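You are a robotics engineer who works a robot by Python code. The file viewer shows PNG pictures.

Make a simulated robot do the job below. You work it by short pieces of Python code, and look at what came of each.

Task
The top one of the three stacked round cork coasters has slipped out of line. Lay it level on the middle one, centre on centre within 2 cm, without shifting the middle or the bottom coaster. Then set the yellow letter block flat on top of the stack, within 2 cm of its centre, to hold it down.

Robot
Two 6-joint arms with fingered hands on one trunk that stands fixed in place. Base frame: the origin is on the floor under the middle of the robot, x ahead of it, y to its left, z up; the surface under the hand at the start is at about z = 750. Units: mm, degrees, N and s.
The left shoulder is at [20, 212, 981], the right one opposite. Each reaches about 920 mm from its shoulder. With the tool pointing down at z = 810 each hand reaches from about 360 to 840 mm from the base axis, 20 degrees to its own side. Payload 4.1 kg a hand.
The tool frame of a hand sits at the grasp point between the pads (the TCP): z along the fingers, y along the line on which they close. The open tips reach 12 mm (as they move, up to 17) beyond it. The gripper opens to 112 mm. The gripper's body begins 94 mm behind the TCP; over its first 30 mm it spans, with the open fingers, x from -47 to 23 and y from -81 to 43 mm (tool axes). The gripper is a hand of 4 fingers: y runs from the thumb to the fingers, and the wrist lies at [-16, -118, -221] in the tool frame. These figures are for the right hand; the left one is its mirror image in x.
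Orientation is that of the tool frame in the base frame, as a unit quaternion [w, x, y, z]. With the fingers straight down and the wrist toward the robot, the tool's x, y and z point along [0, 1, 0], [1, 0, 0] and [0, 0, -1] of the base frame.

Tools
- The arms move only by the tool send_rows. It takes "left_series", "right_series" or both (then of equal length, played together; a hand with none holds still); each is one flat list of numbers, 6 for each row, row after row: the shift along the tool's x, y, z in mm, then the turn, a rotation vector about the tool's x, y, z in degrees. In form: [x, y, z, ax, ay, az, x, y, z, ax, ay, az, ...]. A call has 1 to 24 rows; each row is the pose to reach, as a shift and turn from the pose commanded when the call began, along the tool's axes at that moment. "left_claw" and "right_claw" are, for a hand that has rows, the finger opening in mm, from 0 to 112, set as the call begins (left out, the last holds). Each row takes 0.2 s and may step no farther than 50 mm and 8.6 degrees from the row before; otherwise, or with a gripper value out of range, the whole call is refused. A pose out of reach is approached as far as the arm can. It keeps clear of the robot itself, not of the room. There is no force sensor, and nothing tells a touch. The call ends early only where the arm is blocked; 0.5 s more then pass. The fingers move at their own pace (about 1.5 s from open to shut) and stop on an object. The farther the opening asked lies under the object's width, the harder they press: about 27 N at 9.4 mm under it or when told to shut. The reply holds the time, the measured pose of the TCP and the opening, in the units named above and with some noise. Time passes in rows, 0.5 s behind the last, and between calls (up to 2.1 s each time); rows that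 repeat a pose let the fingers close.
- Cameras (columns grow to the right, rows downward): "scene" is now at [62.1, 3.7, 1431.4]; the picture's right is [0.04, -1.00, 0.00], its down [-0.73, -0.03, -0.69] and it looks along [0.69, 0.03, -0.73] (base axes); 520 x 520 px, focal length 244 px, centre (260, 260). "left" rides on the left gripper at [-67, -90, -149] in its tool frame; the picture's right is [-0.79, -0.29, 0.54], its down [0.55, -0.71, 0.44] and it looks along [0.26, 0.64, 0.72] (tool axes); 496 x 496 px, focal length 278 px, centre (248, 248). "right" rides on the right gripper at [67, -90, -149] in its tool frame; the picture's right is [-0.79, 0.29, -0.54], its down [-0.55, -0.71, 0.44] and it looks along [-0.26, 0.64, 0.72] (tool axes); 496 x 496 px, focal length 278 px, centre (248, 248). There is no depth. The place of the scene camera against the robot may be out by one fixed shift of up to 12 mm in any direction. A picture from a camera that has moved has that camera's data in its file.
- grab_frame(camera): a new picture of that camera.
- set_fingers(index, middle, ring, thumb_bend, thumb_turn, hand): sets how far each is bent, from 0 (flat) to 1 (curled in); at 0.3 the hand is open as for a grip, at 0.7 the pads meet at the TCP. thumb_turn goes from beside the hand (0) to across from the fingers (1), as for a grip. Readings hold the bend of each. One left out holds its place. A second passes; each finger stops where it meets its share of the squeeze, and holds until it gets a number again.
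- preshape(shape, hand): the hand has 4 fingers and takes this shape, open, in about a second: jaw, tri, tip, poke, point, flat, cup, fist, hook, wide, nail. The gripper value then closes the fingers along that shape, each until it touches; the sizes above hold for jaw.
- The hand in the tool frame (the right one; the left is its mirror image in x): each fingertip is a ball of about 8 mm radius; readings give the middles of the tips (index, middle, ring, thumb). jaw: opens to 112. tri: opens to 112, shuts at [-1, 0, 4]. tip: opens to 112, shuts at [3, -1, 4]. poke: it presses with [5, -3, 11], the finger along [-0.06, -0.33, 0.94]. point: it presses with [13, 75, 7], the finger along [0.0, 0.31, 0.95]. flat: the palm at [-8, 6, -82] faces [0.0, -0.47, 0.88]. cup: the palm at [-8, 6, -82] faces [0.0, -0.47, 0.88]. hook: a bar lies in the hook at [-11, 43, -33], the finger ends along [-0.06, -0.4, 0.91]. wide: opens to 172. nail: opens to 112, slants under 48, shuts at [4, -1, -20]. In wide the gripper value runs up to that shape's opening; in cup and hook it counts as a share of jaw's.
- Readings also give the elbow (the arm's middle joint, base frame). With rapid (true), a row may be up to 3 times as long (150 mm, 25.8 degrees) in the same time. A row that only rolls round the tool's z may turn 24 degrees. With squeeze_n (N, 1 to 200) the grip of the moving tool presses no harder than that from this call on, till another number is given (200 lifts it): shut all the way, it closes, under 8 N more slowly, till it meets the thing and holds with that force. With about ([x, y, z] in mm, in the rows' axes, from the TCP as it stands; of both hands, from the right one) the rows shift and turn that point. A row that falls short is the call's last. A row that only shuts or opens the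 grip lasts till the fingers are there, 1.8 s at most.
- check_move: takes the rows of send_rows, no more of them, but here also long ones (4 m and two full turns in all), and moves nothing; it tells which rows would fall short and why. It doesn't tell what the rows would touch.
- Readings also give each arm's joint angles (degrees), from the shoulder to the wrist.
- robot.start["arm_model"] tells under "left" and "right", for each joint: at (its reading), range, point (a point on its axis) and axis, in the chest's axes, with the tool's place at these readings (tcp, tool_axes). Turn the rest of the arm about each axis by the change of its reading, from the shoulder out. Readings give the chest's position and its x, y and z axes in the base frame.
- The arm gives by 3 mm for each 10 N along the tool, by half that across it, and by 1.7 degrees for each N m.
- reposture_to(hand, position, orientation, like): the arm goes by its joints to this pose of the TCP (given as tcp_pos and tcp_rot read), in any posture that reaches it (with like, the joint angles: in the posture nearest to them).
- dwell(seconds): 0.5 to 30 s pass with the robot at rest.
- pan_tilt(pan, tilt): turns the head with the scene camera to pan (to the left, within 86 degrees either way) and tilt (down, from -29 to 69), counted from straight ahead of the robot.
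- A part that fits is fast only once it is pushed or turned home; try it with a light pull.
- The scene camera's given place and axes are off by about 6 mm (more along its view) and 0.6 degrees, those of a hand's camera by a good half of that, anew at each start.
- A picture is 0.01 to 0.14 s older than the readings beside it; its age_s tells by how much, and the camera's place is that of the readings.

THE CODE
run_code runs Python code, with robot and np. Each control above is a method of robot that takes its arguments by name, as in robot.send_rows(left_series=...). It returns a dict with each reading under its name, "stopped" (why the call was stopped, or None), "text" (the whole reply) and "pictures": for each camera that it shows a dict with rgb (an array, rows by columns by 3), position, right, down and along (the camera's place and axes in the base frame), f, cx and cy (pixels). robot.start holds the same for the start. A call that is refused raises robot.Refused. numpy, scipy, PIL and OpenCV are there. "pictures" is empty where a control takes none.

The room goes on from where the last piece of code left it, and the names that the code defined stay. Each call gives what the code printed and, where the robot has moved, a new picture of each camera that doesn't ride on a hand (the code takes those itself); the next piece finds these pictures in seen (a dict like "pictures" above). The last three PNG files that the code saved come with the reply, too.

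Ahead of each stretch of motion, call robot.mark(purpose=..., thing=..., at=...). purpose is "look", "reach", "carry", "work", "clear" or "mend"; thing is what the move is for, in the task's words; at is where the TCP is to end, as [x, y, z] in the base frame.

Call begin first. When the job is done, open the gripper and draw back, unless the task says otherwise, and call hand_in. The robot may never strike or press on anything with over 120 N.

Request:
begin()

```text
The code runs in /workdir/runs/start0.
time: 0.0
left_tcp_pos: [574.6, 226.1, 1012.4]
left_tcp_rot: [0.0, 0.685, 0.728, 0.001]
left_width: 111.7
left_shape: jaw
left_bend: [0.3, 0.3, 0.3, 0.3, 0.97]
left_fingertips: [[-12.0, 63.2, 3.6], [11.0, 64.0, 3.1], [33.7, 64.7, -0.1], [0.3, -64.1, 1.4]]
left_joint angles: [-13.0, 19.7, 0.0, 106.1, -55.7, 31.8, 52.7]
left_elbow: [175.8, 293.3, 1312.6]
right_tcp_pos: [556.0, -159.8, 1027.6]
right_tcp_rot: [0.0, 0.685, 0.728, 0.0]
right_width: 111.3
right_shape: jaw
right_bend: [0.3, 0.3, 0.3, 0.3, 0.97]
right_fingertips: [[11.7, 62.6, 4.6], [-11.5, 63.9, 3.9], [-34.2, 63.4, 0.2], [0.8, -64.0, 1.4]]
right_joint angles: [-20.7, 19.2, 0.0, 107.3, -52.9, 33.1, 50.9]
right_elbow: [167.2, -273.9, 1321.2]
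chest position: [0.6, -1.0, 980.5]
chest axes: [[1.0, 0.0, 0.0], [0.0, 1.0, 0.0], [0.0, 0.0, 1.0]]
head pan, tilt: [2.3, 46.7]
at 0 s; pictures: scene
```

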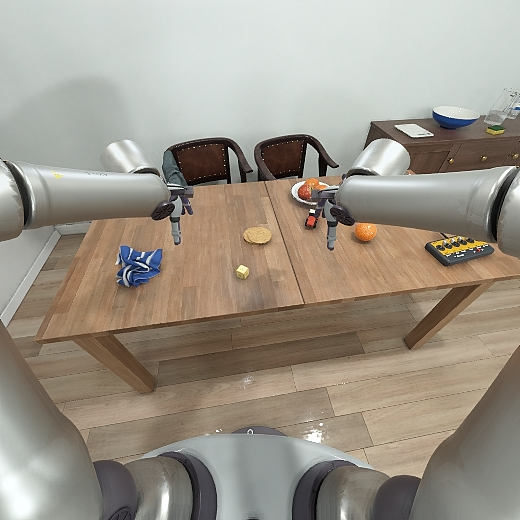

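```python
from PIL import Image
import cv2
print(robot.start.keys())
P={}
for c in ['scene','left','right']:
    r=robot.grab_frame(camera=c)
    print(r.keys())
    p=r['pictures'][c]; P[c]=p
    print({k:v for k,v in p.items() if k!='rgb'})
def crop(p,x0,y0,x1,y1,s,name):
    im=Image.fromarray(p['rgb']).crop((x0,y0,x1,y1)).resize(((x1-x0)*s,(y1-y0)*s),Image.BICUBIC); im.save(name)
crop(P['scene'],220,210,300,290,11,'a.png')
Image.fromarray(P['left']['rgb']).resize((992,992),Image.BICUBIC).save('b.png')
Image.fromarray(P['right']['rgb']).resize((992,992),Image.BICUBIC).save('c.png')
print(robot.start['arm_model'])
```

```text
dict_keys(['stopped', 'text', 'time', 'left_tcp_pos', 'left_tcp_rot', 'left_width', 'left_shape', 'left_bend', 'left_fingertips', 'left_joint angles', 'left_elbow', 'right_tcp_pos', 'right_tcp_rot', 'right_width', 'right_shape', 'right_bend', 'right_fingertips', 'right_joint angles', 'right_elbow', 'chest position', 'chest axes', 'head pan, tilt', 'pictures', 'arm_model'])
dict_keys(['stopped', 'text', 'taken', 'pictures'])
{'position': array([  62.1,    3.7, 1431.4]), 'right': array([ 0.04  , -0.9992,  0.    ]), 'down': array([-0.7269, -0.0291, -0.6861]), 'along': array([ 0.6855,  0.0274, -0.7275]), 'f': 244.2, 'cx': 260.0, 'cy': 260.0, 'age_s': 0.048}
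dict_keys(['stopped', 'text', 'taken', 'pictures'])
{'position': array([ 488.1,  155.1, 1161.7]), 'right': array([-0.2381, -0.808 , -0.539 ]), 'down': array([-0.7424,  0.5092, -0.4354]), 'along': array([ 0.6262,  0.2964, -0.7211]), 'f': 277.8, 'cx': 248.0, 'cy': 248.0, 'age_s': 0.024}
dict_keys(['stopped', 'text', 'taken', 'pictures'])
{'position': array([ 463. ,  -96.3, 1175.2]), 'right': array([ 0.3368, -0.773 ,  0.5376]), 'down': array([-0.6749, -0.5963, -0.4347]), 'along': array([ 0.6567, -0.2164, -0.7225]), 'f': 277.8, 'cx': 248.0, 'cy': 248.0, 'age_s': 0.021}
{'left': {'at': [-13.04, 19.69, 0.0, 106.1, -55.71, 31.8, 52.72], 'range': [[-129.0, 129.0], [-84.0, 118.0], [0.0, 0.0], [2.0, 147.0], [-164.0, 164.0], [-115.0, 115.0], [-172.0, 172.0]], 'point': [[20.0, 156.6, -151.4], [20.0, 211.9, 0.0], [56.7, 240.0, 101.7], [175.5, 294.1, 330.1], [267.2, 266.2, 315.7], [455.5, 235.3, 252.7], [497.6, 237.8, 196.8]], 'axis': [[0.0, 0.3429, 0.9394], [0.2256, 0.9152, -0.3341], [0.0, 0.0, 0.0], [0.2256, 0.9152, -0.3341], [-0.7903, 0.3724, 0.4866], [0.5978, 0.643, 0.4787], [-0.6007, -0.036, 0.7986]], 'slides': [False, False, False, False, False, False, False], 'tcp': [574.5, 225.9, 31.3], 'tool_axes': [[-0.0603, 0.9982, -0.0003], [0.9982, 0.0603, 0.0], [0.0, -0.0003, -1.0]]}, 'right': {'at': [-20.7, 19.24, 0.0, 107.26, -52.9, 33.12, 50.85], 'range': [[-129.0, 129.0], [-84.0, 118.0], [0.0, 0.0], [2.0, 147.0], [-164.0, 164.0], [-115.0, 115.0], [-172.0, 172.0]], 'point': [[20.0, -156.6, -151.4], [20.0, -211.9, 0.0], [54.4, -235.9, 103.5], [166.8, -276.2, 337.9], [254.6, -236.7, 326.5], [439.3, -183.9, 267.6], [481.4, -181.3, 211.7]], 'axis': [[0.0, 0.3429, -0.9394], [-0.3534, 0.8788, 0.3208], [0.0, 0.0, 0.0], [-0.3534, 0.8788, 0.3208], [0.752, 0.4708, -0.4614], [-0.657, 0.5924, -0.4663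], [0.6004, 0.0372, -0.7988]], 'slides': [False, False, False, False, False, False, False], 'tcp': [556.2, -160.1, 46.2], 'tool_axes': [[-0.0612, 0.9981, 0.0004], [0.9981, 0.0612, -0.0003], [-0.0003, 0.0004, -1.0]]}}
at 0 s; pictures: a.png, b.png, c.png
```

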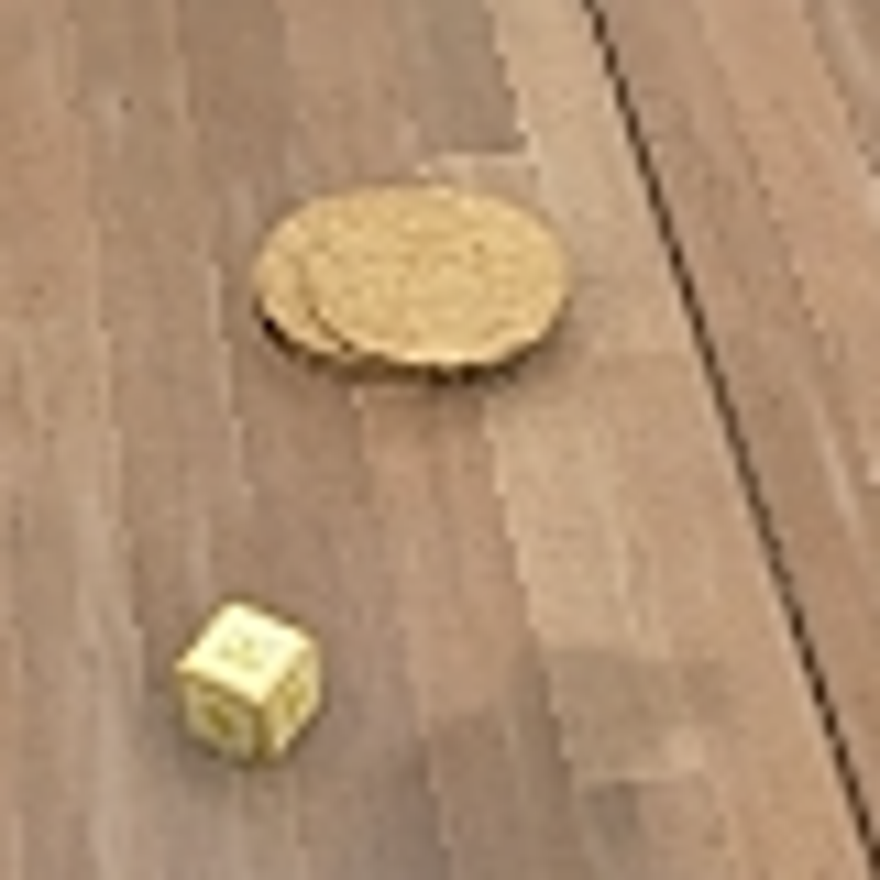

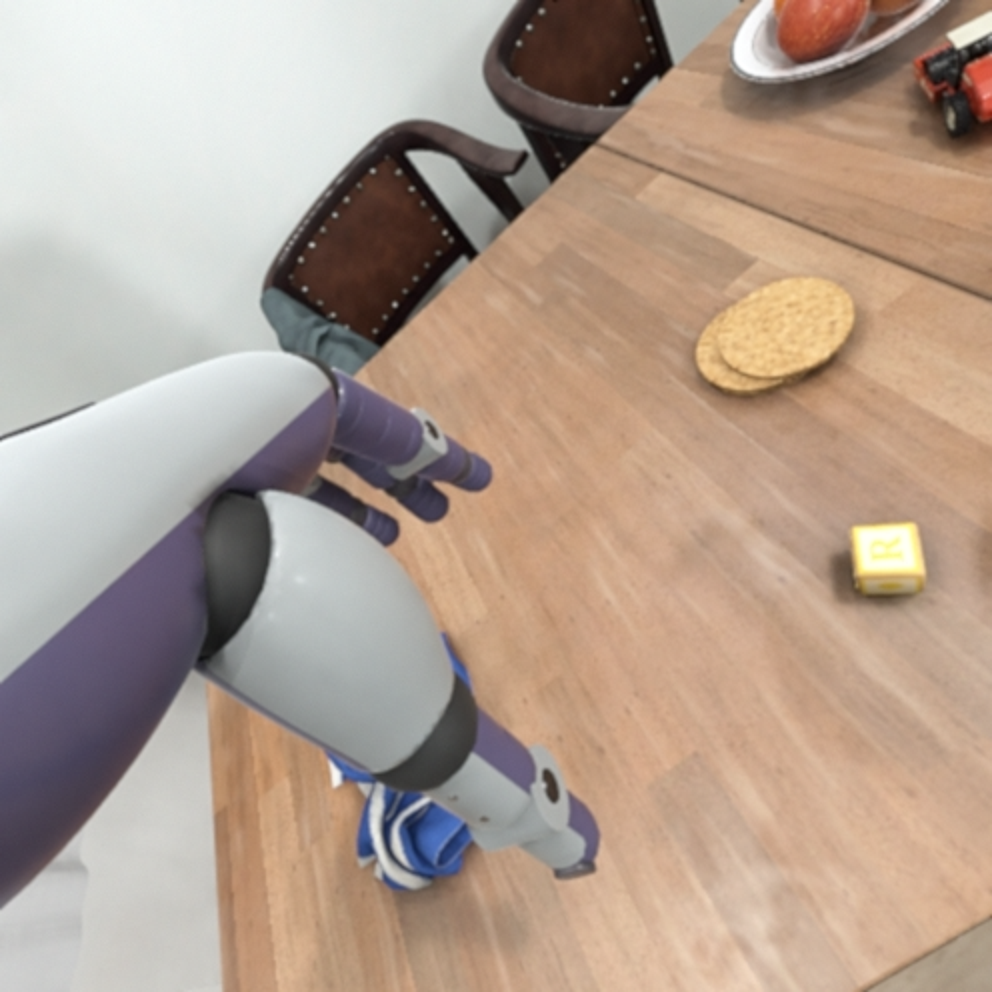

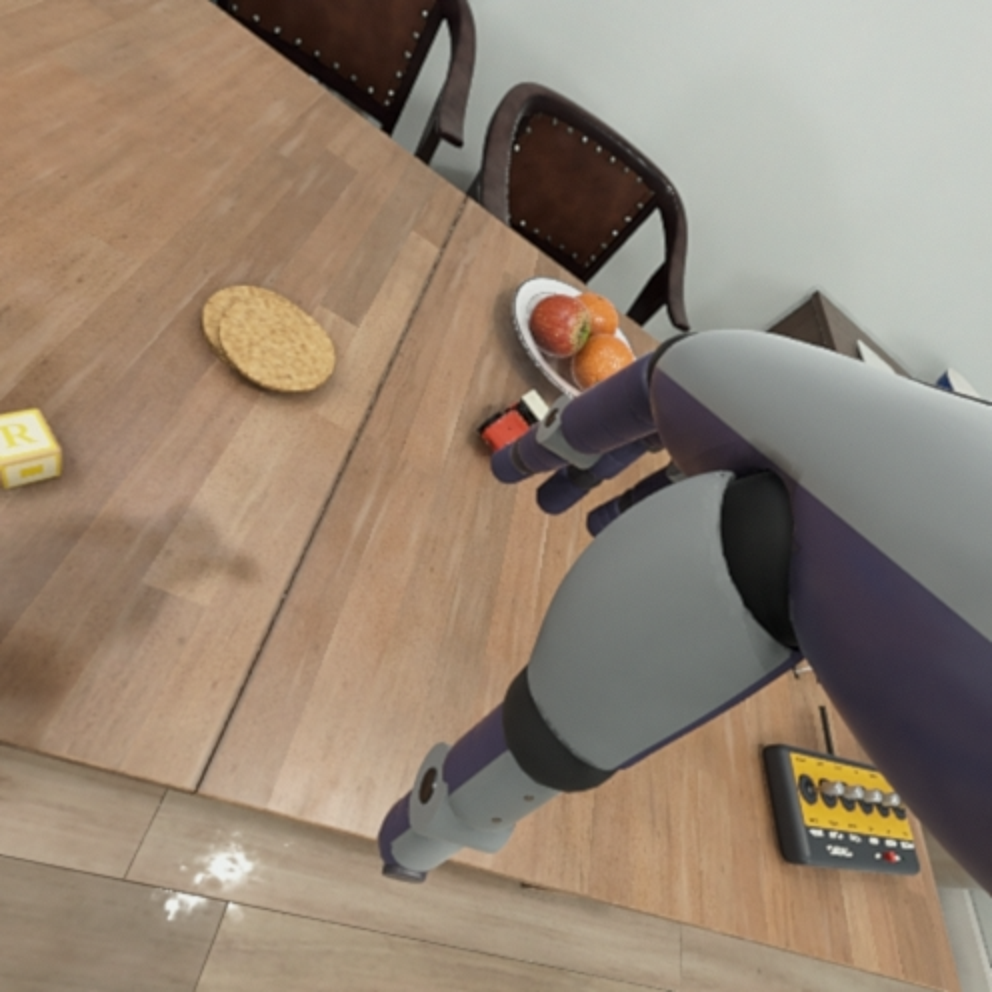

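```python
def grab(c,n=6):
    L=[robot.grab_frame(camera=c)['pictures'][c] for i in range(n)]
    p=dict(L[-1]); p['rgb']=np.mean([l['rgb'].astype(float) for l in L],0).round().astype(np.uint8)
    for k in ['position','right','down','along']: p[k]=np.mean([l[k] for l in L],0)
    return p
for c in P: P[c]=grab(c,8)
crop(P['left'],340,125,440,210,10,'a.png')
crop(P['right'],90,130,180,205,11,'b.png')
def ray(p,u,v):
    d=p['along']+p['right']*(u-p['cx'])/p['f']+p['down']*(v-p['cy'])/p['f']
    return d/np.linalg.norm(d)
def onz(p,u,v,z):
    d=ray(p,u,v); return p['position']+d*(z-p['position'][2])/d[2]
def proj(p,X):
    d=np.asarray(X,float)-p['position']; 
    return np.stack([p['cx']+p['f']*(d@p['right'])/(d@p['along']),p['cy']+p['f']*(d@p['down'])/(d@p['along'])],-1)
def tri(obs):
    A=np.zeros((3,3));b=np.zeros(3)
    for p,u,v in obs:
        d=ray(p,u,v);M=np.eye(3)-np.outer(d,d);A+=M;b+=M@p['position']
    X=np.linalg.solve(A,b)
    return X,[proj(p,X)-[u,v] for p,u,v in obs]
print(tri([(P['left'],443.5,274),(P['right'],8.5,217.5),(P['scene'],242.3,269.2)]))
print(tri([(P['left'],443.5,274),(P['right'],8.5,217.5)]))
print(tri([(P['left'],392.5,164),(P['right'],138.5,170),(P['scene'],259.3,234.7)]))
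print(tri([(P['left'],392.5,164),(P['right'],138.5,170)]))
```

```text
(array([614.65532665,  82.76564405, 791.0512279 ]), [array([-0.58340258,  0.14333382]), array([-1.7423101 , -4.09433426]), array([1.29107702, 1.00580342])])
(array([615.62354648,  80.94245765, 784.05782895]), [array([0.61755257, 0.91480296]), array([ 0.88538359, -0.68202716])])
(array([812.25672697,  32.54689004, 778.74054191]), [array([-1.30314012, -1.51889681]), array([-1.58528693, -1.82643704]), array([0.99172194, 1.03901454])])
(array([815.21079802,  30.35521374, 772.22907114]), [array([-0.35084135, -0.688718  ]), array([-0.44322129,  0.52449332])])
at 0 s; pictures: a.png, b.png
```

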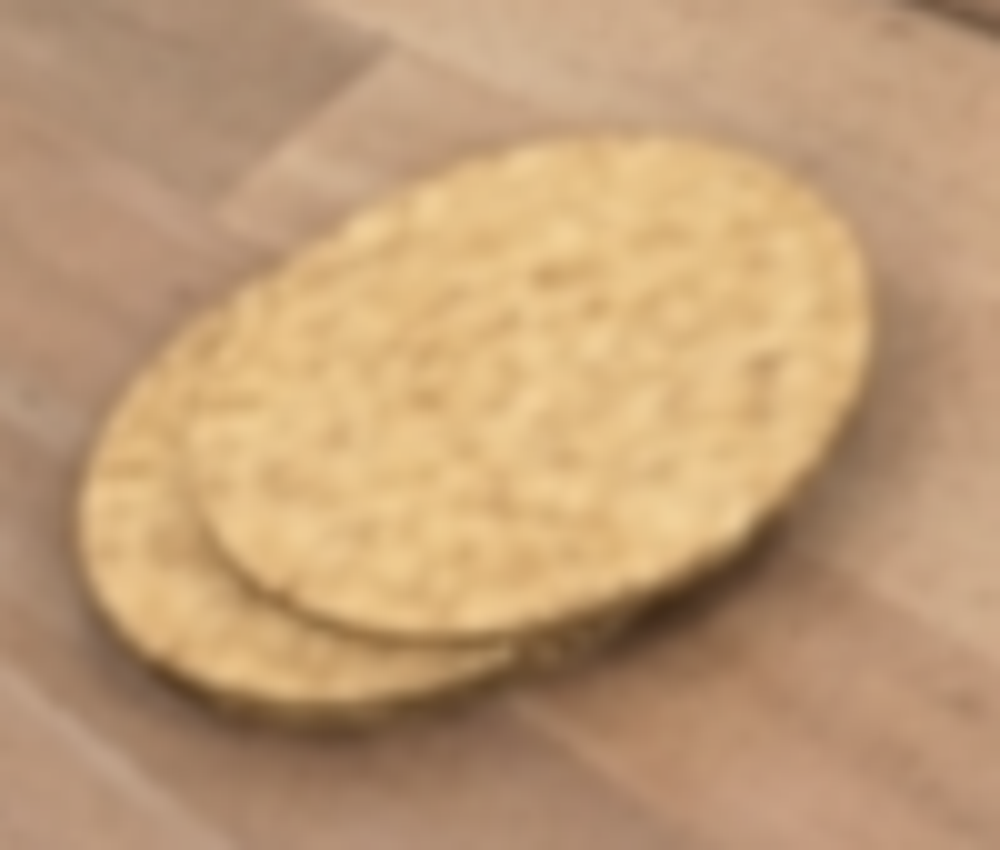

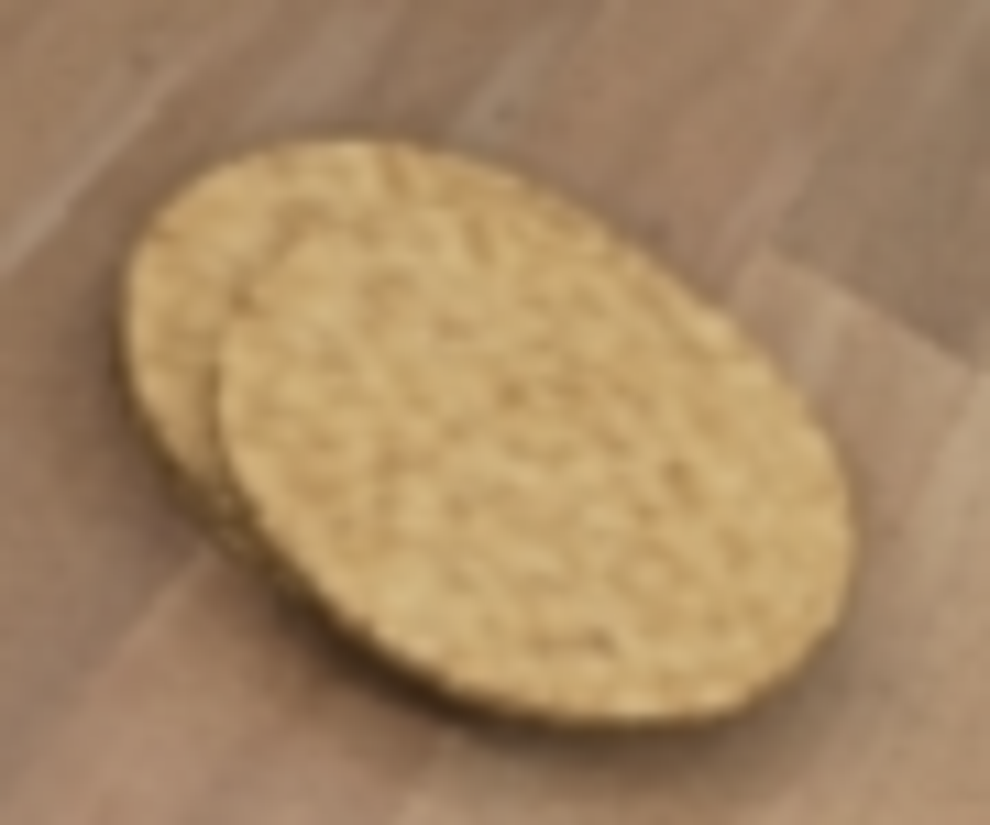

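```python
from scipy.optimize import least_squares
Lt=np.array([(190,440),(200,500),(240,565),(300,605),(370,627),(450,632),(540,618),(630,587),(720,545),(800,470),(850,400),(870,320),(855,240),(800,175),(720,142),(640,133),(540,145),(440,180),(340,235),(260,295),(205,370)])/10+[340,125]
Lm=np.array([(80,520),(95,595),(140,650),(210,685),(300,700),(400,688),(490,662),(90,460),(130,390),(200,320)])/10+[340,125]
Rt=np.array([(222,400),(235,480),(290,560),(360,625),(450,680),(550,710),(650,718),(750,700),(820,640),(853,560),(845,480),(800,400),(720,315),(620,245),(320,220),(245,300)])/11+[90,130]
Rm=np.array([(128,310),(145,240),(200,178),(270,148),(360,140),(450,152),(540,190),(140,380),(180,455)])/11+[90,130]
def fitc(p,pts,z,r=None):
    X=np.array([onz(p,u,v,z)[:2] for u,v in pts])
    if r is None:
        s=least_squares(lambda a:np.linalg.norm(X-a[:2],axis=1)-a[2],[*X.mean(0),50])
    else:
        s=least_squares(lambda a:np.linalg.norm(X-a[:2],axis=1)-r,[*X.mean(0)])
    return s.x.round(1),np.std(s.fun).round(2)
for z in [762,766,770,774]:
    print(z,'top',fitc(P['left'],Lt,z),fitc(P['right'],Rt,z))
    print(z,'mid',fitc(P['left'],Lm,z-5),fitc(P['right'],Rm,z-5))
# table features
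print(tri([(P['left'],340+39.0,125+4.5),(P['right'],90+985/11,130+372/11)]))
print(tri([(P['left'],340+21.0,125+21),(P['right'],90+755/11,130+252/11)]))
print(tri([(P['left'],595/2,143/2),(P['right'],468/2,196/2)]))
crop(P['left'],410,245,480,315,12,'a.png')
crop(P['right'],0,190,60,260,12,'b.png')
crop(P['scene'],220,210,300,290,11,'c.png')
```

```text
762 top (array([826. ,  27.6,  50.6]), np.float64(0.61)) (array([825.2,  29.8,  51.4]), np.float64(0.87))
762 mid (array([831.6,  48.2,  50.5]), np.float64(0.17)) (array([831.1,  49.3,  50.7]), np.float64(0.38))
766 top (array([822.6,  28.9,  50.1]), np.float64(0.6)) (array([821.7,  28.6,  50.9]), np.float64(0.86))
766 mid (array([828.2,  49.2,  50. ]), np.float64(0.17)) (array([827.5,  47.9,  50.2]), np.float64(0.37))
770 top (array([819.2,  30.1,  49.6]), np.float64(0.6)) (array([818.2,  27.3,  50.4]), np.float64(0.85))
770 mid (array([824.8,  50.3,  49.5]), np.float64(0.17)) (array([824. ,  46.5,  49.7]), np.float64(0.37))
774 top (array([815.8,  31.4,  49.1]), np.float64(0.59)) (array([814.7,  26.1,  49.9]), np.float64(0.84))
774 mid (array([821.4,  51.3,  49. ]), np.float64(0.17)) (array([820.5,  45.1,  49.2]), np.float64(0.37))
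(array([926.31692428,  -4.18468789, 744.87757982]), [array([0.08074018, 0.09116126]), array([ 0.08136683, -0.08668162])])
(array([911.00440469,  39.23555491, 748.05361369]), [array([0.41904093, 0.6749607 ]), array([ 0.46817807, -0.5777289 ])])
(array([1297.75832702,   23.85492987,  747.12180124]), [array([ 0.01628906, -0.02262223]), array([0.01161971, 0.00571654])])
at 0 s; pictures: a.png, b.png, c.png
```

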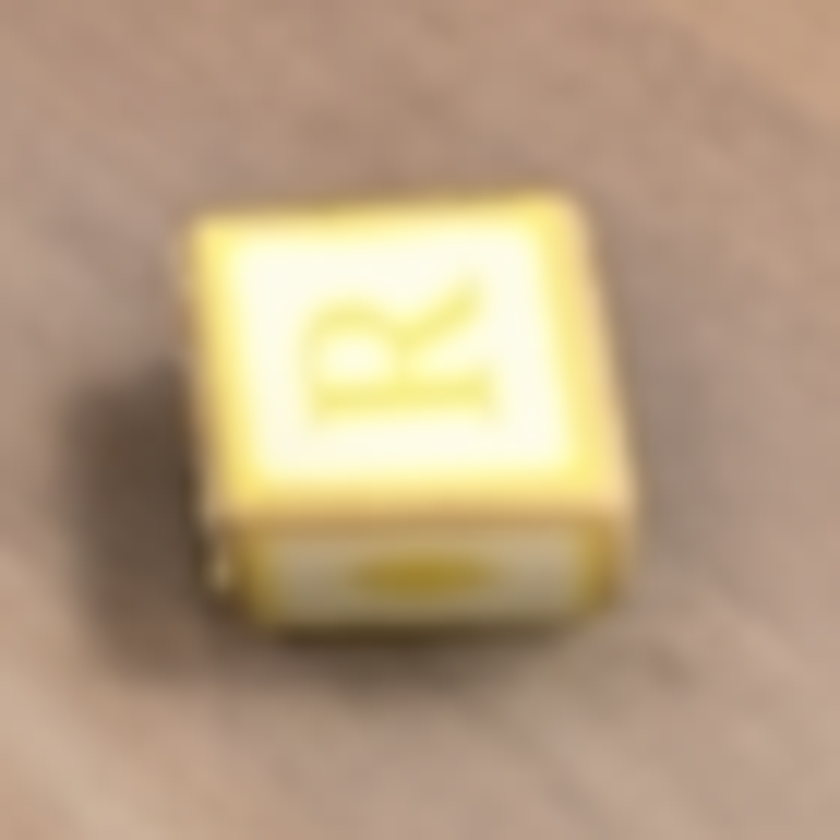

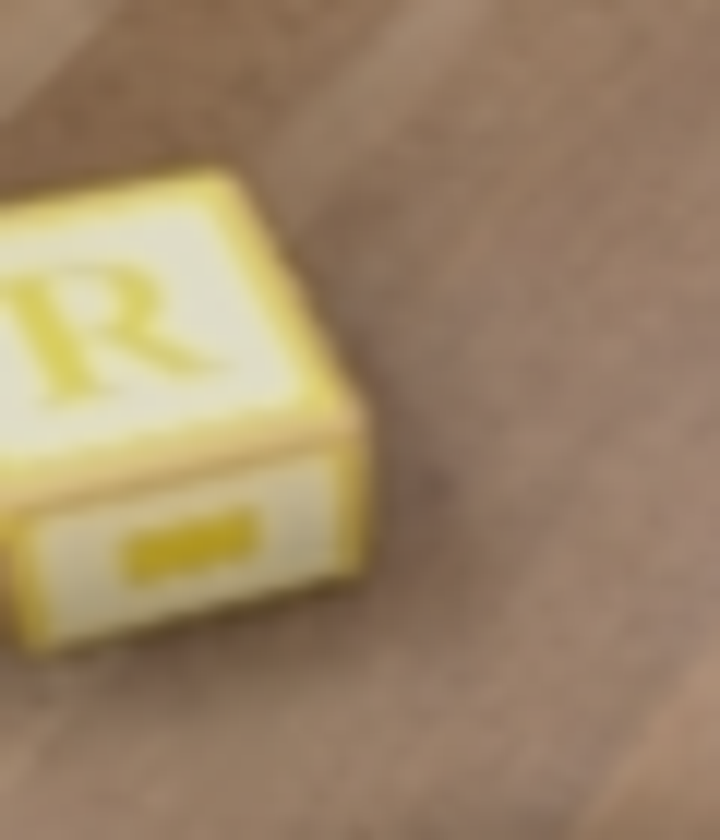

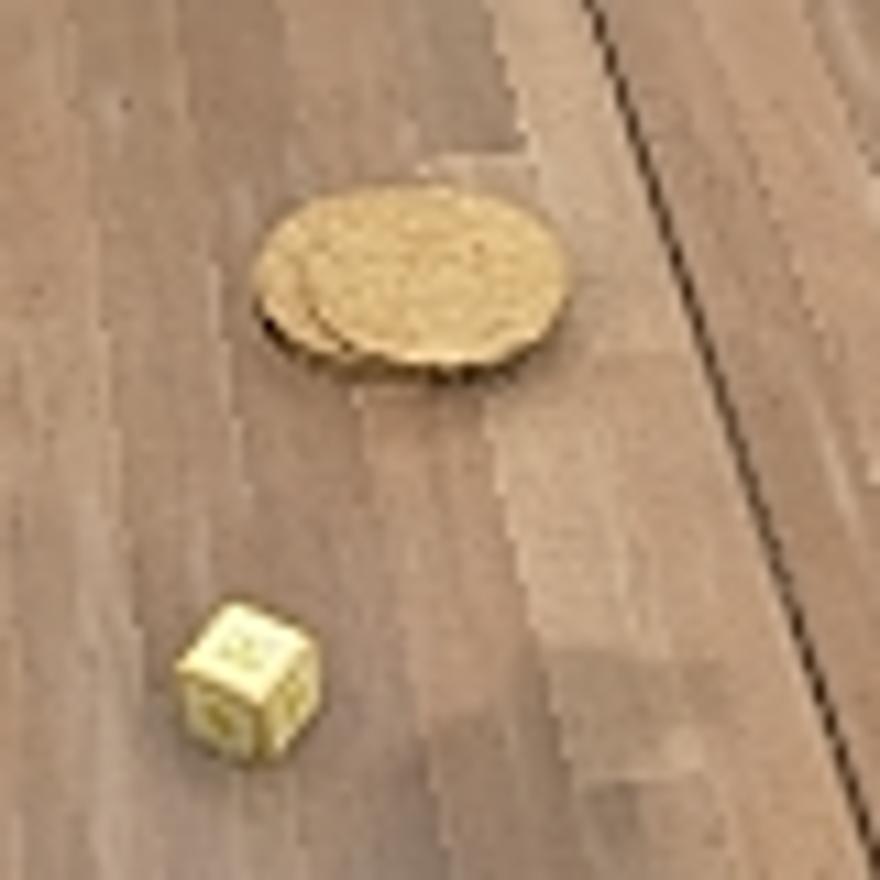

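```python
from scipy.spatial.transform import Rotation as Rot, Slerp
bc=np.array([(185,215),(580,190),(635,505),(220,520)])/12+[410,245]
for z in [778,782,786]:
    X=np.array([onz(P['left'],u,v,z) for u,v in bc])
    E=np.roll(X,-1,0)-X
    print(z,X.mean(0).round(1),np.linalg.norm(E,axis=1).round(1),np.degrees(np.arctan2(E[:,1],E[:,0])).round(1))
print(tri([(P['left'],*bc[1]),(P['right'],370/12,190+410/12)]))
print(tri([(P['left'],*bc[0]),(P['right'],228/12,190+168/12)]))
def q2R(q): return Rot.from_quat([q[1],q[2],q[3],q[0]]).as_matrix()
def R2q(R):
    q=Rot.from_matrix(R).as_quat(); return [q[3],q[0],q[1],q[2]]
R0=np.array([[0,1,0],[1,0,0],[0,0,-1.]]).T
def ori(yaw,fwd=0,side=0):
    # yaw of tool y; fwd: fingers tip forward (about tool x); side: roll about tool y
    return Rot.from_euler('z',yaw,degrees=True).as_matrix()@R0@Rot.from_euler('x',-fwd,degrees=True).as_matrix()@Rot.from_euler('y',side,degrees=True).as_matrix()
print(ori(0,20).round(2)); print(ori(0,0,20).round(2))
cmd={h:(np.array(robot.start[h+'_tcp_pos'],float),q2R(robot.start[h+'_tcp_rot'])) for h in ['left','right']}
def rows(h,poses):
    p0,Rc=cmd[h]; out=[]
    for p,R in poses:
        out+=list(Rc.T@(np.asarray(p)-p0))+list(Rot.from_matrix(Rc.T@R).as_rotvec(degrees=True))
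    return [float(round(x,3)) for x in out]
AM=robot.start['arm_model']; chest=np.array(robot.start['chest position'])
def fk(h,q):
    m=AM[h]; T=np.eye(4)
    for i in range(7):
        a=np.array(m['axis'][i])
        if np.linalg.norm(a)<.5: continue
        R=Rot.from_rotvec(a/np.linalg.norm(a)*np.radians(q[i]-m['at'][i])).as_matrix(); pt=np.array(m['point'][i])
        Ti=np.eye(4);Ti[:3,:3]=R;Ti[:3,3]=pt-R@pt;T=T@Ti
    return T[:3,:3]@np.array(m['tcp'])+T[:3,3]+chest, T[:3,:3]@np.array(m['tool_axes']).T
def ik(h,p,R,q0=None):
    m=AM[h]; idx=[0,1,3,4,5,6]; q0=np.array(m['at'] if q0 is None else q0,float)
    def f(x):
        q=q0.copy();q[idx]=x;pp,RR=fk(h,q)
        return np.r_[pp-p,Rot.from_matrix(RR.T@R).as_rotvec()*300]
    rg=np.array(m['range'])[idx]
    s=least_squares(f,q0[idx],bounds=(rg[:,0],rg[:,1])); q=q0.copy();q[idx]=s.x
    return q.round(1),round(np.linalg.norm(s.fun),1)
for o in [(10,20,0),(10,25,0),(10,30,0)]:
    print('R',o,ik('right',np.array([822,-10,766]),ori(*o)))
for o in [(-10,0,0),(-10,15,0),(-10,20,0),(15,10,-20),(20,10,-25),(25,8,-30),(39,0,-36),(-40,10,25),(-40,10,30),(-45,8,35),(-60,0,45)]:
    print('L',o,ik('left',np.array([828,49,785]),ori(*o)))
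print(robot.check_move(right_series=rows('right',[([822,-10,766],ori(10,25))]))['text'])
```

```text
778 [618.5  80.2 778. ] [33.5 33.1 33.7 33.8] [-117.8  152.7   63.3  -27.5]
782 [617.1  81.  782. ] [33.2 32.8 33.3 33.4] [-117.8  152.7   63.3  -27.5]
786 [615.8  81.8 786. ] [32.8 32.4 33.  33.1] [-117.8  152.7   63.3  -27.5]
(array([623.13393889,  59.18042754, 783.76647463]), [array([0.18555493, 0.23510309]), array([ 0.23597644, -0.18235843])])
(array([638.15917505,  88.27917594, 782.56000134]), [array([0.51976245, 0.78811687]), array([ 0.75425205, -0.59995495])])
[[ 0.    0.94  0.34]
 [ 1.    0.    0.  ]
 [ 0.    0.34 -0.94]]
[[ 0.    1.    0.  ]
 [ 0.94  0.    0.34]
 [ 0.34  0.   -0.94]]
R (10, 20, 0) (array([  -7.8,   78.7,    0. ,   54.8, -133.2,   12.8,  116.2]), np.float64(0.0))
R (10, 25, 0) (array([  -5.9,   78.3,    0. ,   55.8, -156.7,   15.6,  138.1]), np.float64(0.0))
R (10, 30, 0) (array([  -5.8,   78.7,    0. ,   57. , -164. ,   21. ,  145.1]), np.float64(8.2))
L (-10, 0, 0) (array([-15. ,  86. ,   0. ,  20.4, -30.2,  39.8,  15.6]), np.float64(32.5))
L (-10, 15, 0) (array([ -9.3,  76.5,   0. ,  53.1, -89.4,  12. ,  73.5]), np.float64(0.0))
L (-10, 20, 0) (array([  -4.7,   75. ,    0. ,   56.5, -136.1,    9.8,  117. ]), np.float64(0.0))
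L (15, 10, -20) (array([ -8.4,  75.5,   0. ,  55.9, -95.2,  15. , 107.6]), np.float64(0.0))
L (20, 10, -25) (array([  -6.4,   74.5,    0. ,   59.2, -113.9,   14.5,  131.1]), np.float64(0.0))
L (25, 8, -30) (array([  -5.5,   74.1,    0. ,   60.5, -120.6,   14.5,  144. ]), np.float64(0.0))
L (39, 0, -36) (array([  -8.4,   74.4,    0. ,   61. , -104.9,   20.8,  146.8]), np.float64(0.0))
L (-40, 10, 25) (array([-10.5,  76.8,   0. ,  52.9, -84.8,   9.1,  35.1]), np.float64(0.0))
L (-40, 10, 30) (array([  -8.7,   76.2,    0. ,   55.7, -115.4,   11.2,   61.6]), np.float64(0.0))
L (-45, 8, 35) (array([  -8.1,   76. ,    0. ,   56.4, -124. ,   10.8,   63. ]), np.float64(0.0))
L (-60, 0, 45) (array([  -6.2,   75.7,    0. ,   55.7, -139. ,    4.7,   58. ]), np.float64(0.0))
every row is in reach
right fingertips at the last pose, as now bent (base frame): [[878.0, 12.0, 788.0], [883.0, -11.0, 789.0], [885.0, -34.0, 792.0], [766.0, -20.0, 736.0]]
at 0 s; pictures: scene
```

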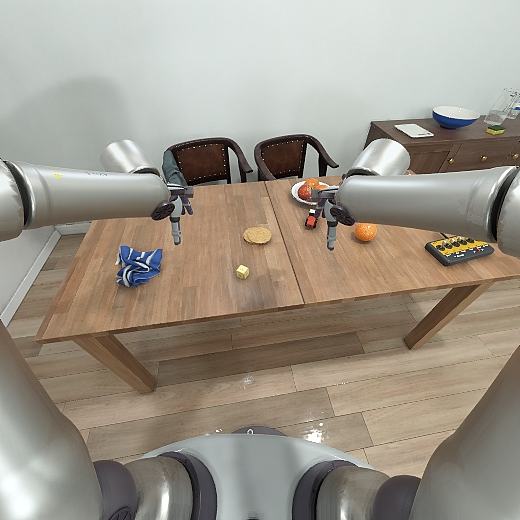

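```python
def cond(h,q):
    idx=[0,1,3,4,5,6];p,R=fk(h,q);J=[]
    for i in idx:
        q2=np.array(q,float);q2[i]+=.01;p2,R2=fk(h,q2)
        J.append(np.r_[p2-p,Rot.from_matrix(R2@R.T).as_rotvec()*300]/np.radians(.01))
    return np.linalg.svd(np.array(J))[1][-1].round(1)
qs=[-12,76,0,50,-70,20,60]
for fw,sd in [(8,0),(10,0),(12,0),(15,0),(5,-15),(8,-10),(8,-15),(10,-10),(5,-20),(0,-25),(0,-30),(8,10),(8,15),(5,20)]:
    out=[]
    for yaw in [-40,-27.5,-15,0,15,30]:
        q,e=ik('left',np.array([828,49,783]),ori(yaw,fw,sd),qs)
        out.append(f"{yaw}:e{q[3]:.0f},w{q[5]:.0f},c{cond('left',q):.0f}" if e<.5 else f"{yaw}:--")
    print(fw,sd,' | '.join(out))
for fw in [10,12,15,18,20]:
    out=[]
    for yaw in [-15,0,10,20,30]:
        q,e=ik('right',np.array([815,-35,766]),ori(yaw,fw,0),qs)
        out.append(f"{yaw}:e{q[3]:.0f},w{q[5]:.0f},r{q[4]:.0f},c{cond('right',q):.0f}" if e<.5 else f"{yaw}:--")
    print(fw,' | '.join(out))
```

```text
8 0 -40:-- | -27.5:-- | -15:-- | 0:-- | 15:-- | 30:--
10 0 -40:-- | -27.5:-- | -15:-- | 0:e24,w33,c0 | 15:-- | 30:--
12 0 -40:-- | -27.5:-- | -15:e24,w27,c5 | 0:e44,w24,c16 | 15:-- | 30:--
15 0 -40:-- | -27.5:-- | -15:e49,w10,c5 | 0:e53,w21,c23 | 15:e41,w37,c20 | 30:--
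5 -15 -40:-- | -27.5:-- | -15:-- | 0:-- | 15:-- | 30:--
8 -10 -40:-- | -27.5:-- | -15:-- | 0:-- | 15:e32,w33,c8 | 30:--
8 -15 -40:-- | -27.5:-- | -15:-- | 0:-- | 15:e45,w24,c16 | 30:e38,w37,c16
10 -10 -40:-- | -27.5:-- | -15:-- | 0:e35,w23,c10 | 15:e44,w28,c18 | 30:--
5 -20 -40:-- | -27.5:-- | -15:-- | 0:-- | 15:e37,w24,c12 | 30:e43,w31,c20
0 -25 -40:-- | -27.5:-- | -15:-- | 0:-- | 15:-- | 30:e39,w30,c15
0 -30 -40:-- | -27.5:-- | -15:-- | 0:-- | 15:-- | 30:e52,w20,c17
8 10 -40:-- | -27.5:-- | -15:-- | 0:-- | 15:-- | 30:--
8 15 -40:-- | -27.5:-- | -15:-- | 0:-- | 15:-- | 30:--
5 20 -40:-- | -27.5:-- | -15:-- | 0:-- | 15:-- | 30:--
10 -15:-- | 0:e46,w25,r-74,c18 | 10:e44,w20,r-57,c12 | 20:-- | 30:--
12 -15:e39,w38,r-79,c18 | 0:e52,w23,r-88,c22 | 10:e52,w14,r-80,c13 | 20:e35,w20,r-25,c16 | 30:--
15 -15:e48,w37,r-92,c30 | 0:e57,w22,r-106,c30 | 10:e58,w12,r-111,c20 | 20:e56,w3,r-92,c4 | 30:e31,w-23,r-157,c15
18 -15:e53,w37,r-103,c38 | 0:e60,w23,r-121,c38 | 10:e59,w12,r-134,c27 | 20:-- | 30:e52,w-10,r-114,c6
20 -15:e56,w38,r-109,c44 | 0:e62,w24,r-129,c43 | 10:e59,w12,r-145,c32 | 20:-- | 30:e56,w-8,r-79,c12
at 0 s; pictures: none, as the robot has not moved
```

```python
robot.mark(purpose="reach",thing="top cork coaster",at=[814,-38,769])
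r=robot.preshape(shape="poke",hand="right")
print(r['text'])
pr=grab('right',4)
Image.fromarray(pr['rgb']).resize((992,992),Image.BICUBIC).save('a.png')
```

```text
time: 1.6
left_tcp_pos: [574.6, 226.1, 1012.4]
left_tcp_rot: [0.0, 0.685, 0.728, 0.001]
left_width: 111.7
left_shape: jaw
left_bend: [0.3, 0.3, 0.3, 0.3, 0.97]
left_fingertips: [[-12.0, 63.2, 3.6], [11.0, 64.0, 3.1], [33.7, 64.7, -0.1], [0.3, -64.1, 1.4]]
left_joint angles: [-13.0, 19.7, 0.0, 106.1, -55.7, 31.8, 52.7]
left_elbow: [175.8, 293.3, 1312.6]
right_tcp_pos: [555.9, -159.8, 1027.6]
right_tcp_rot: [0.0, 0.685, 0.728, 0.0]
right_width: 0.0
right_shape: poke
right_bend: [0.67, 0.89, 0.89, 1.0, 0.93]
right_fingertips: [[6.8, 6.7, 5.6], [-10.6, -14.4, -30.7], [-28.4, -18.2, -35.8], [12.2, -0.4, -40.1]]
right_joint angles: [-20.7, 19.2, 0.0, 107.3, -52.9, 33.1, 50.9]
right_elbow: [167.2, -273.9, 1321.2]
chest position: [0.6, -1.0, 980.5]
chest axes: [[1.0, 0.0, 0.0], [0.0, 1.0, 0.0], [0.0, 0.0, 1.0]]
head pan, tilt: [2.3, 46.7]
at 2 s; pictures: scene, a.png
```

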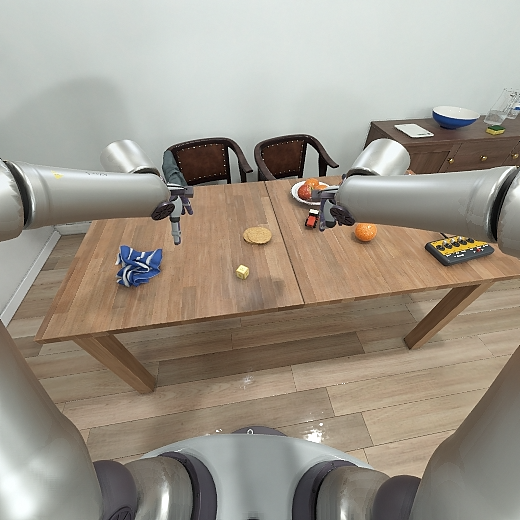

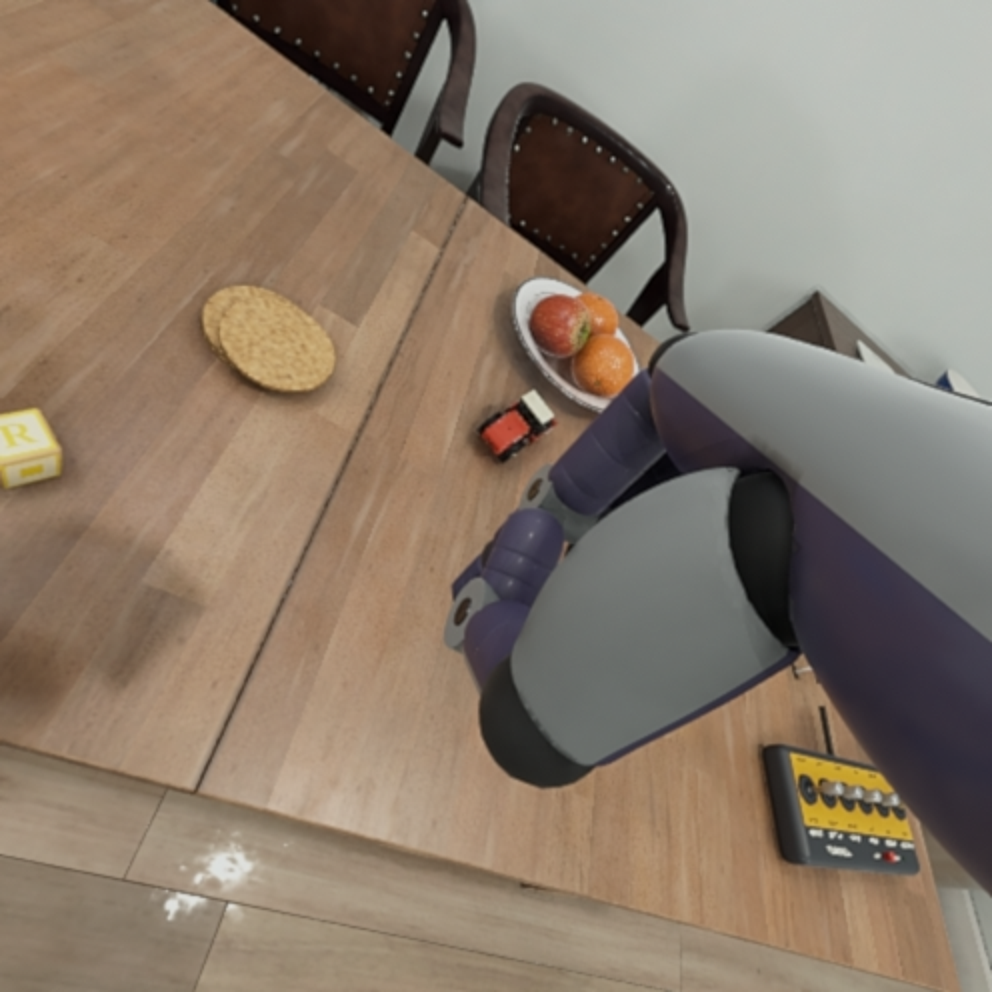

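```python
def interp(a,b,n,ease=True,via=None):
    (p0,Ra),(p1,Rb)=a,b
    sl=Slerp([0,1],Rot.from_matrix([Ra,Rb])); out=[]
    for i in range(1,n+1):
        t=i/n; s=(0.35*t+0.65*(3*t*t-2*t**3)) if ease else t
        p=(1-s)*np.asarray(p0)+s*np.asarray(p1) if via is None else (1-s)**2*np.asarray(p0)+2*s*(1-s)*np.asarray(via)+s*s*np.asarray(p1)
        out.append((p,sl(min(s,1)).as_matrix()))
    return out
def steps(h,poses):
    L=[cmd[h]]+list(poses)
    return max(np.linalg.norm(b[0]-a[0]) for a,b in zip(L,L[1:])).round(1), max(np.degrees(Rot.from_matrix(a[1].T@b[1]).magnitude()) for a,b in zip(L,L[1:])).round(1)
def go(left=None,right=None,**kw):
    global last
    a={}
    if left: a['left_series']=rows('left',left)
    if right: a['right_series']=rows('right',right)
    last=robot.send_rows(**a,**kw)
    if left: cmd['left']=(np.array(left[-1][0],float),left[-1][1])
    if right: cmd['right']=(np.array(right[-1][0],float),right[-1][1])
    print('stopped',last['stopped'],'t',last['time'])
    for h in ['left','right']:
        if h+'_series' in a:
            R=q2R(last[h+'_tcp_rot']);p=np.array(last[h+'_tcp_pos'])
            print(h,p,'cmd',cmd[h][0].round(1),'angerr',np.degrees(Rot.from_matrix(R.T@cmd[h][1]).magnitude()).round(2),'w',last[h+'_width'],last[h+'_joint angles'])
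            print(' tips tool',last[h+'_fingertips'],'bend',last[h+'_bend']); print(' tips base',(np.array(last[h+'_fingertips'])@R.T+p).round(1).tolist())
    return last
Rp=ori(-3,18)
tipT=np.array([6.5,4,5])
hov=np.array([803.5,-40,800])-Rp@tipT
path=interp(cmd['right'],(hov,Rp),11,via=[760,-60,930])
print(hov,steps('right',path))
ck=robot.check_move(right_series=rows('right',path));print(ck['text'])
if 'every row is in reach' in ck['text']:
    go(right=path)
    P2={c:grab(c,6) for c in ['left','right','scene']}
    Image.fromarray(P2['right']['rgb']).resize((992,992),Image.BICUBIC).save('a.png')
    crop(P2['left'],330,90,470,230,7,'b.png')
```

```text
[797.81783629 -46.21113067 803.5192146 ] (np.float64(44.7), np.float64(2.3))
every row is in reach
right fingertips at the last pose, as now bent (base frame): [[807.0, -40.0, 799.0], [775.0, -56.0, 828.0], [768.0, -73.0, 831.0], [786.0, -33.0, 841.0]]
stopped None t 4.3
right [797.7 -45.9 802. ] cmd [797.8 -46.2 803.5] angerr 0.11 w 0.0 [-11.0, 69.7, 0.0, 69.5, -120.7, 27.0, 114.9]
 tips tool [[6.5, -0.1, 4.1], [-11.5, -15.6, -34.8], [-27.3, -22.4, -45.8], [6.8, -4.0, -44.8]] bend [0.71, 0.91, 0.93, 1.0, 1.0]
 tips base [[799.2, -39.5, 798.1], [771.6, -56.0, 830.3], [760.9, -71.3, 838.7], [780.4, -38.1, 843.4]]
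at 4 s; pictures: scene, a.png, b.png
```

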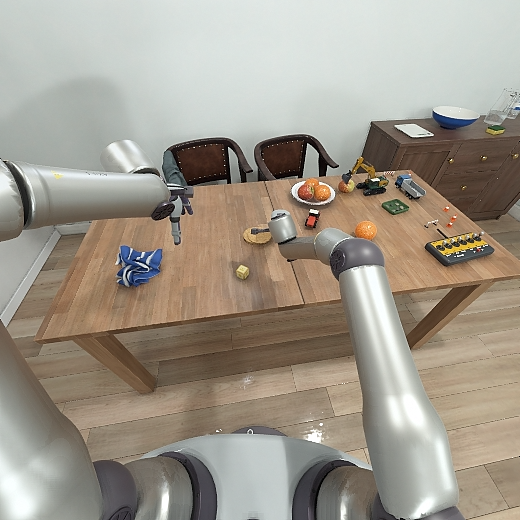

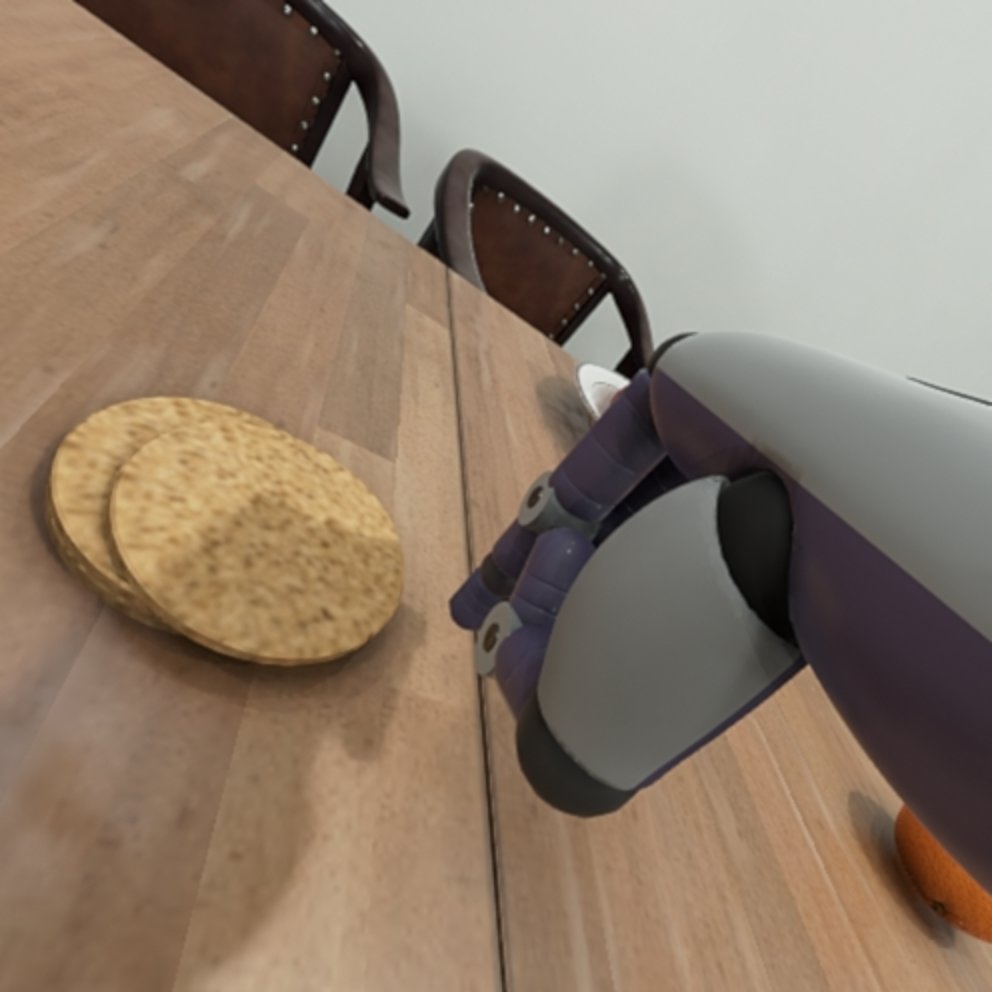

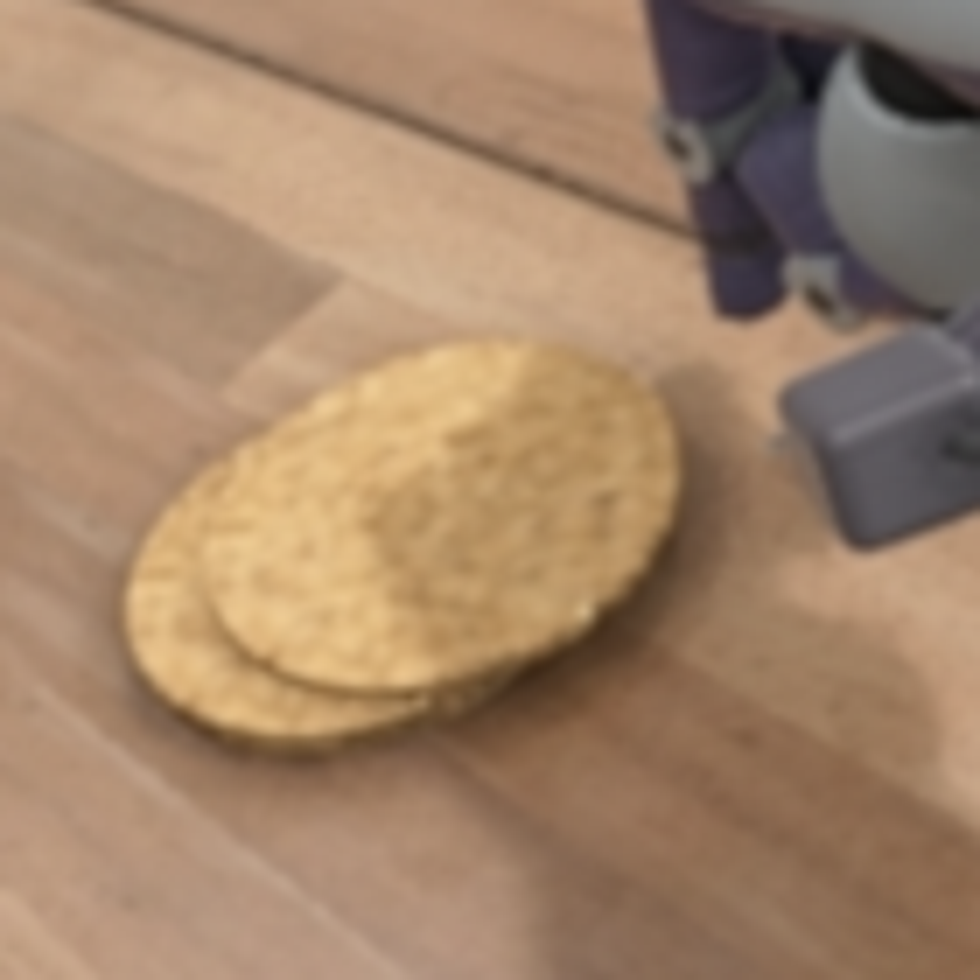

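```python
print({k:v for k,v in P2['right'].items() if k!='rgb'})
crop(P2['right'],10,185,130,345,7,'a.png')
crop(P2['right'],100,190,260,350,7,'b.png')
tip=np.array(last['right_fingertips'][0])@q2R(last['right_tcp_rot']).T+last['right_tcp_pos']
print(proj(P2['right'],tip),proj(P2['left'],tip),(proj(P2['left'],tip)-[330,90])*7,(proj(P2['right'],tip)-[100,190])*7)
```

```text
{'position': array([670.7,  29.8, 915. ]), 'right': array([ 0.0628, -0.7958,  0.6023]), 'down': array([-0.5696, -0.5241, -0.6331]), 'along': array([ 0.8195, -0.3033, -0.4863]), 'f': 277.8, 'cx': 248.0, 'cy': 248.0, 'age_s': 0.031}
[237.03042605 304.33091725] [442.10350401 128.52007761] [784.72452809 269.6405433 ] [959.21298232 800.31642073]
at 4 s; pictures: a.png, b.png
```

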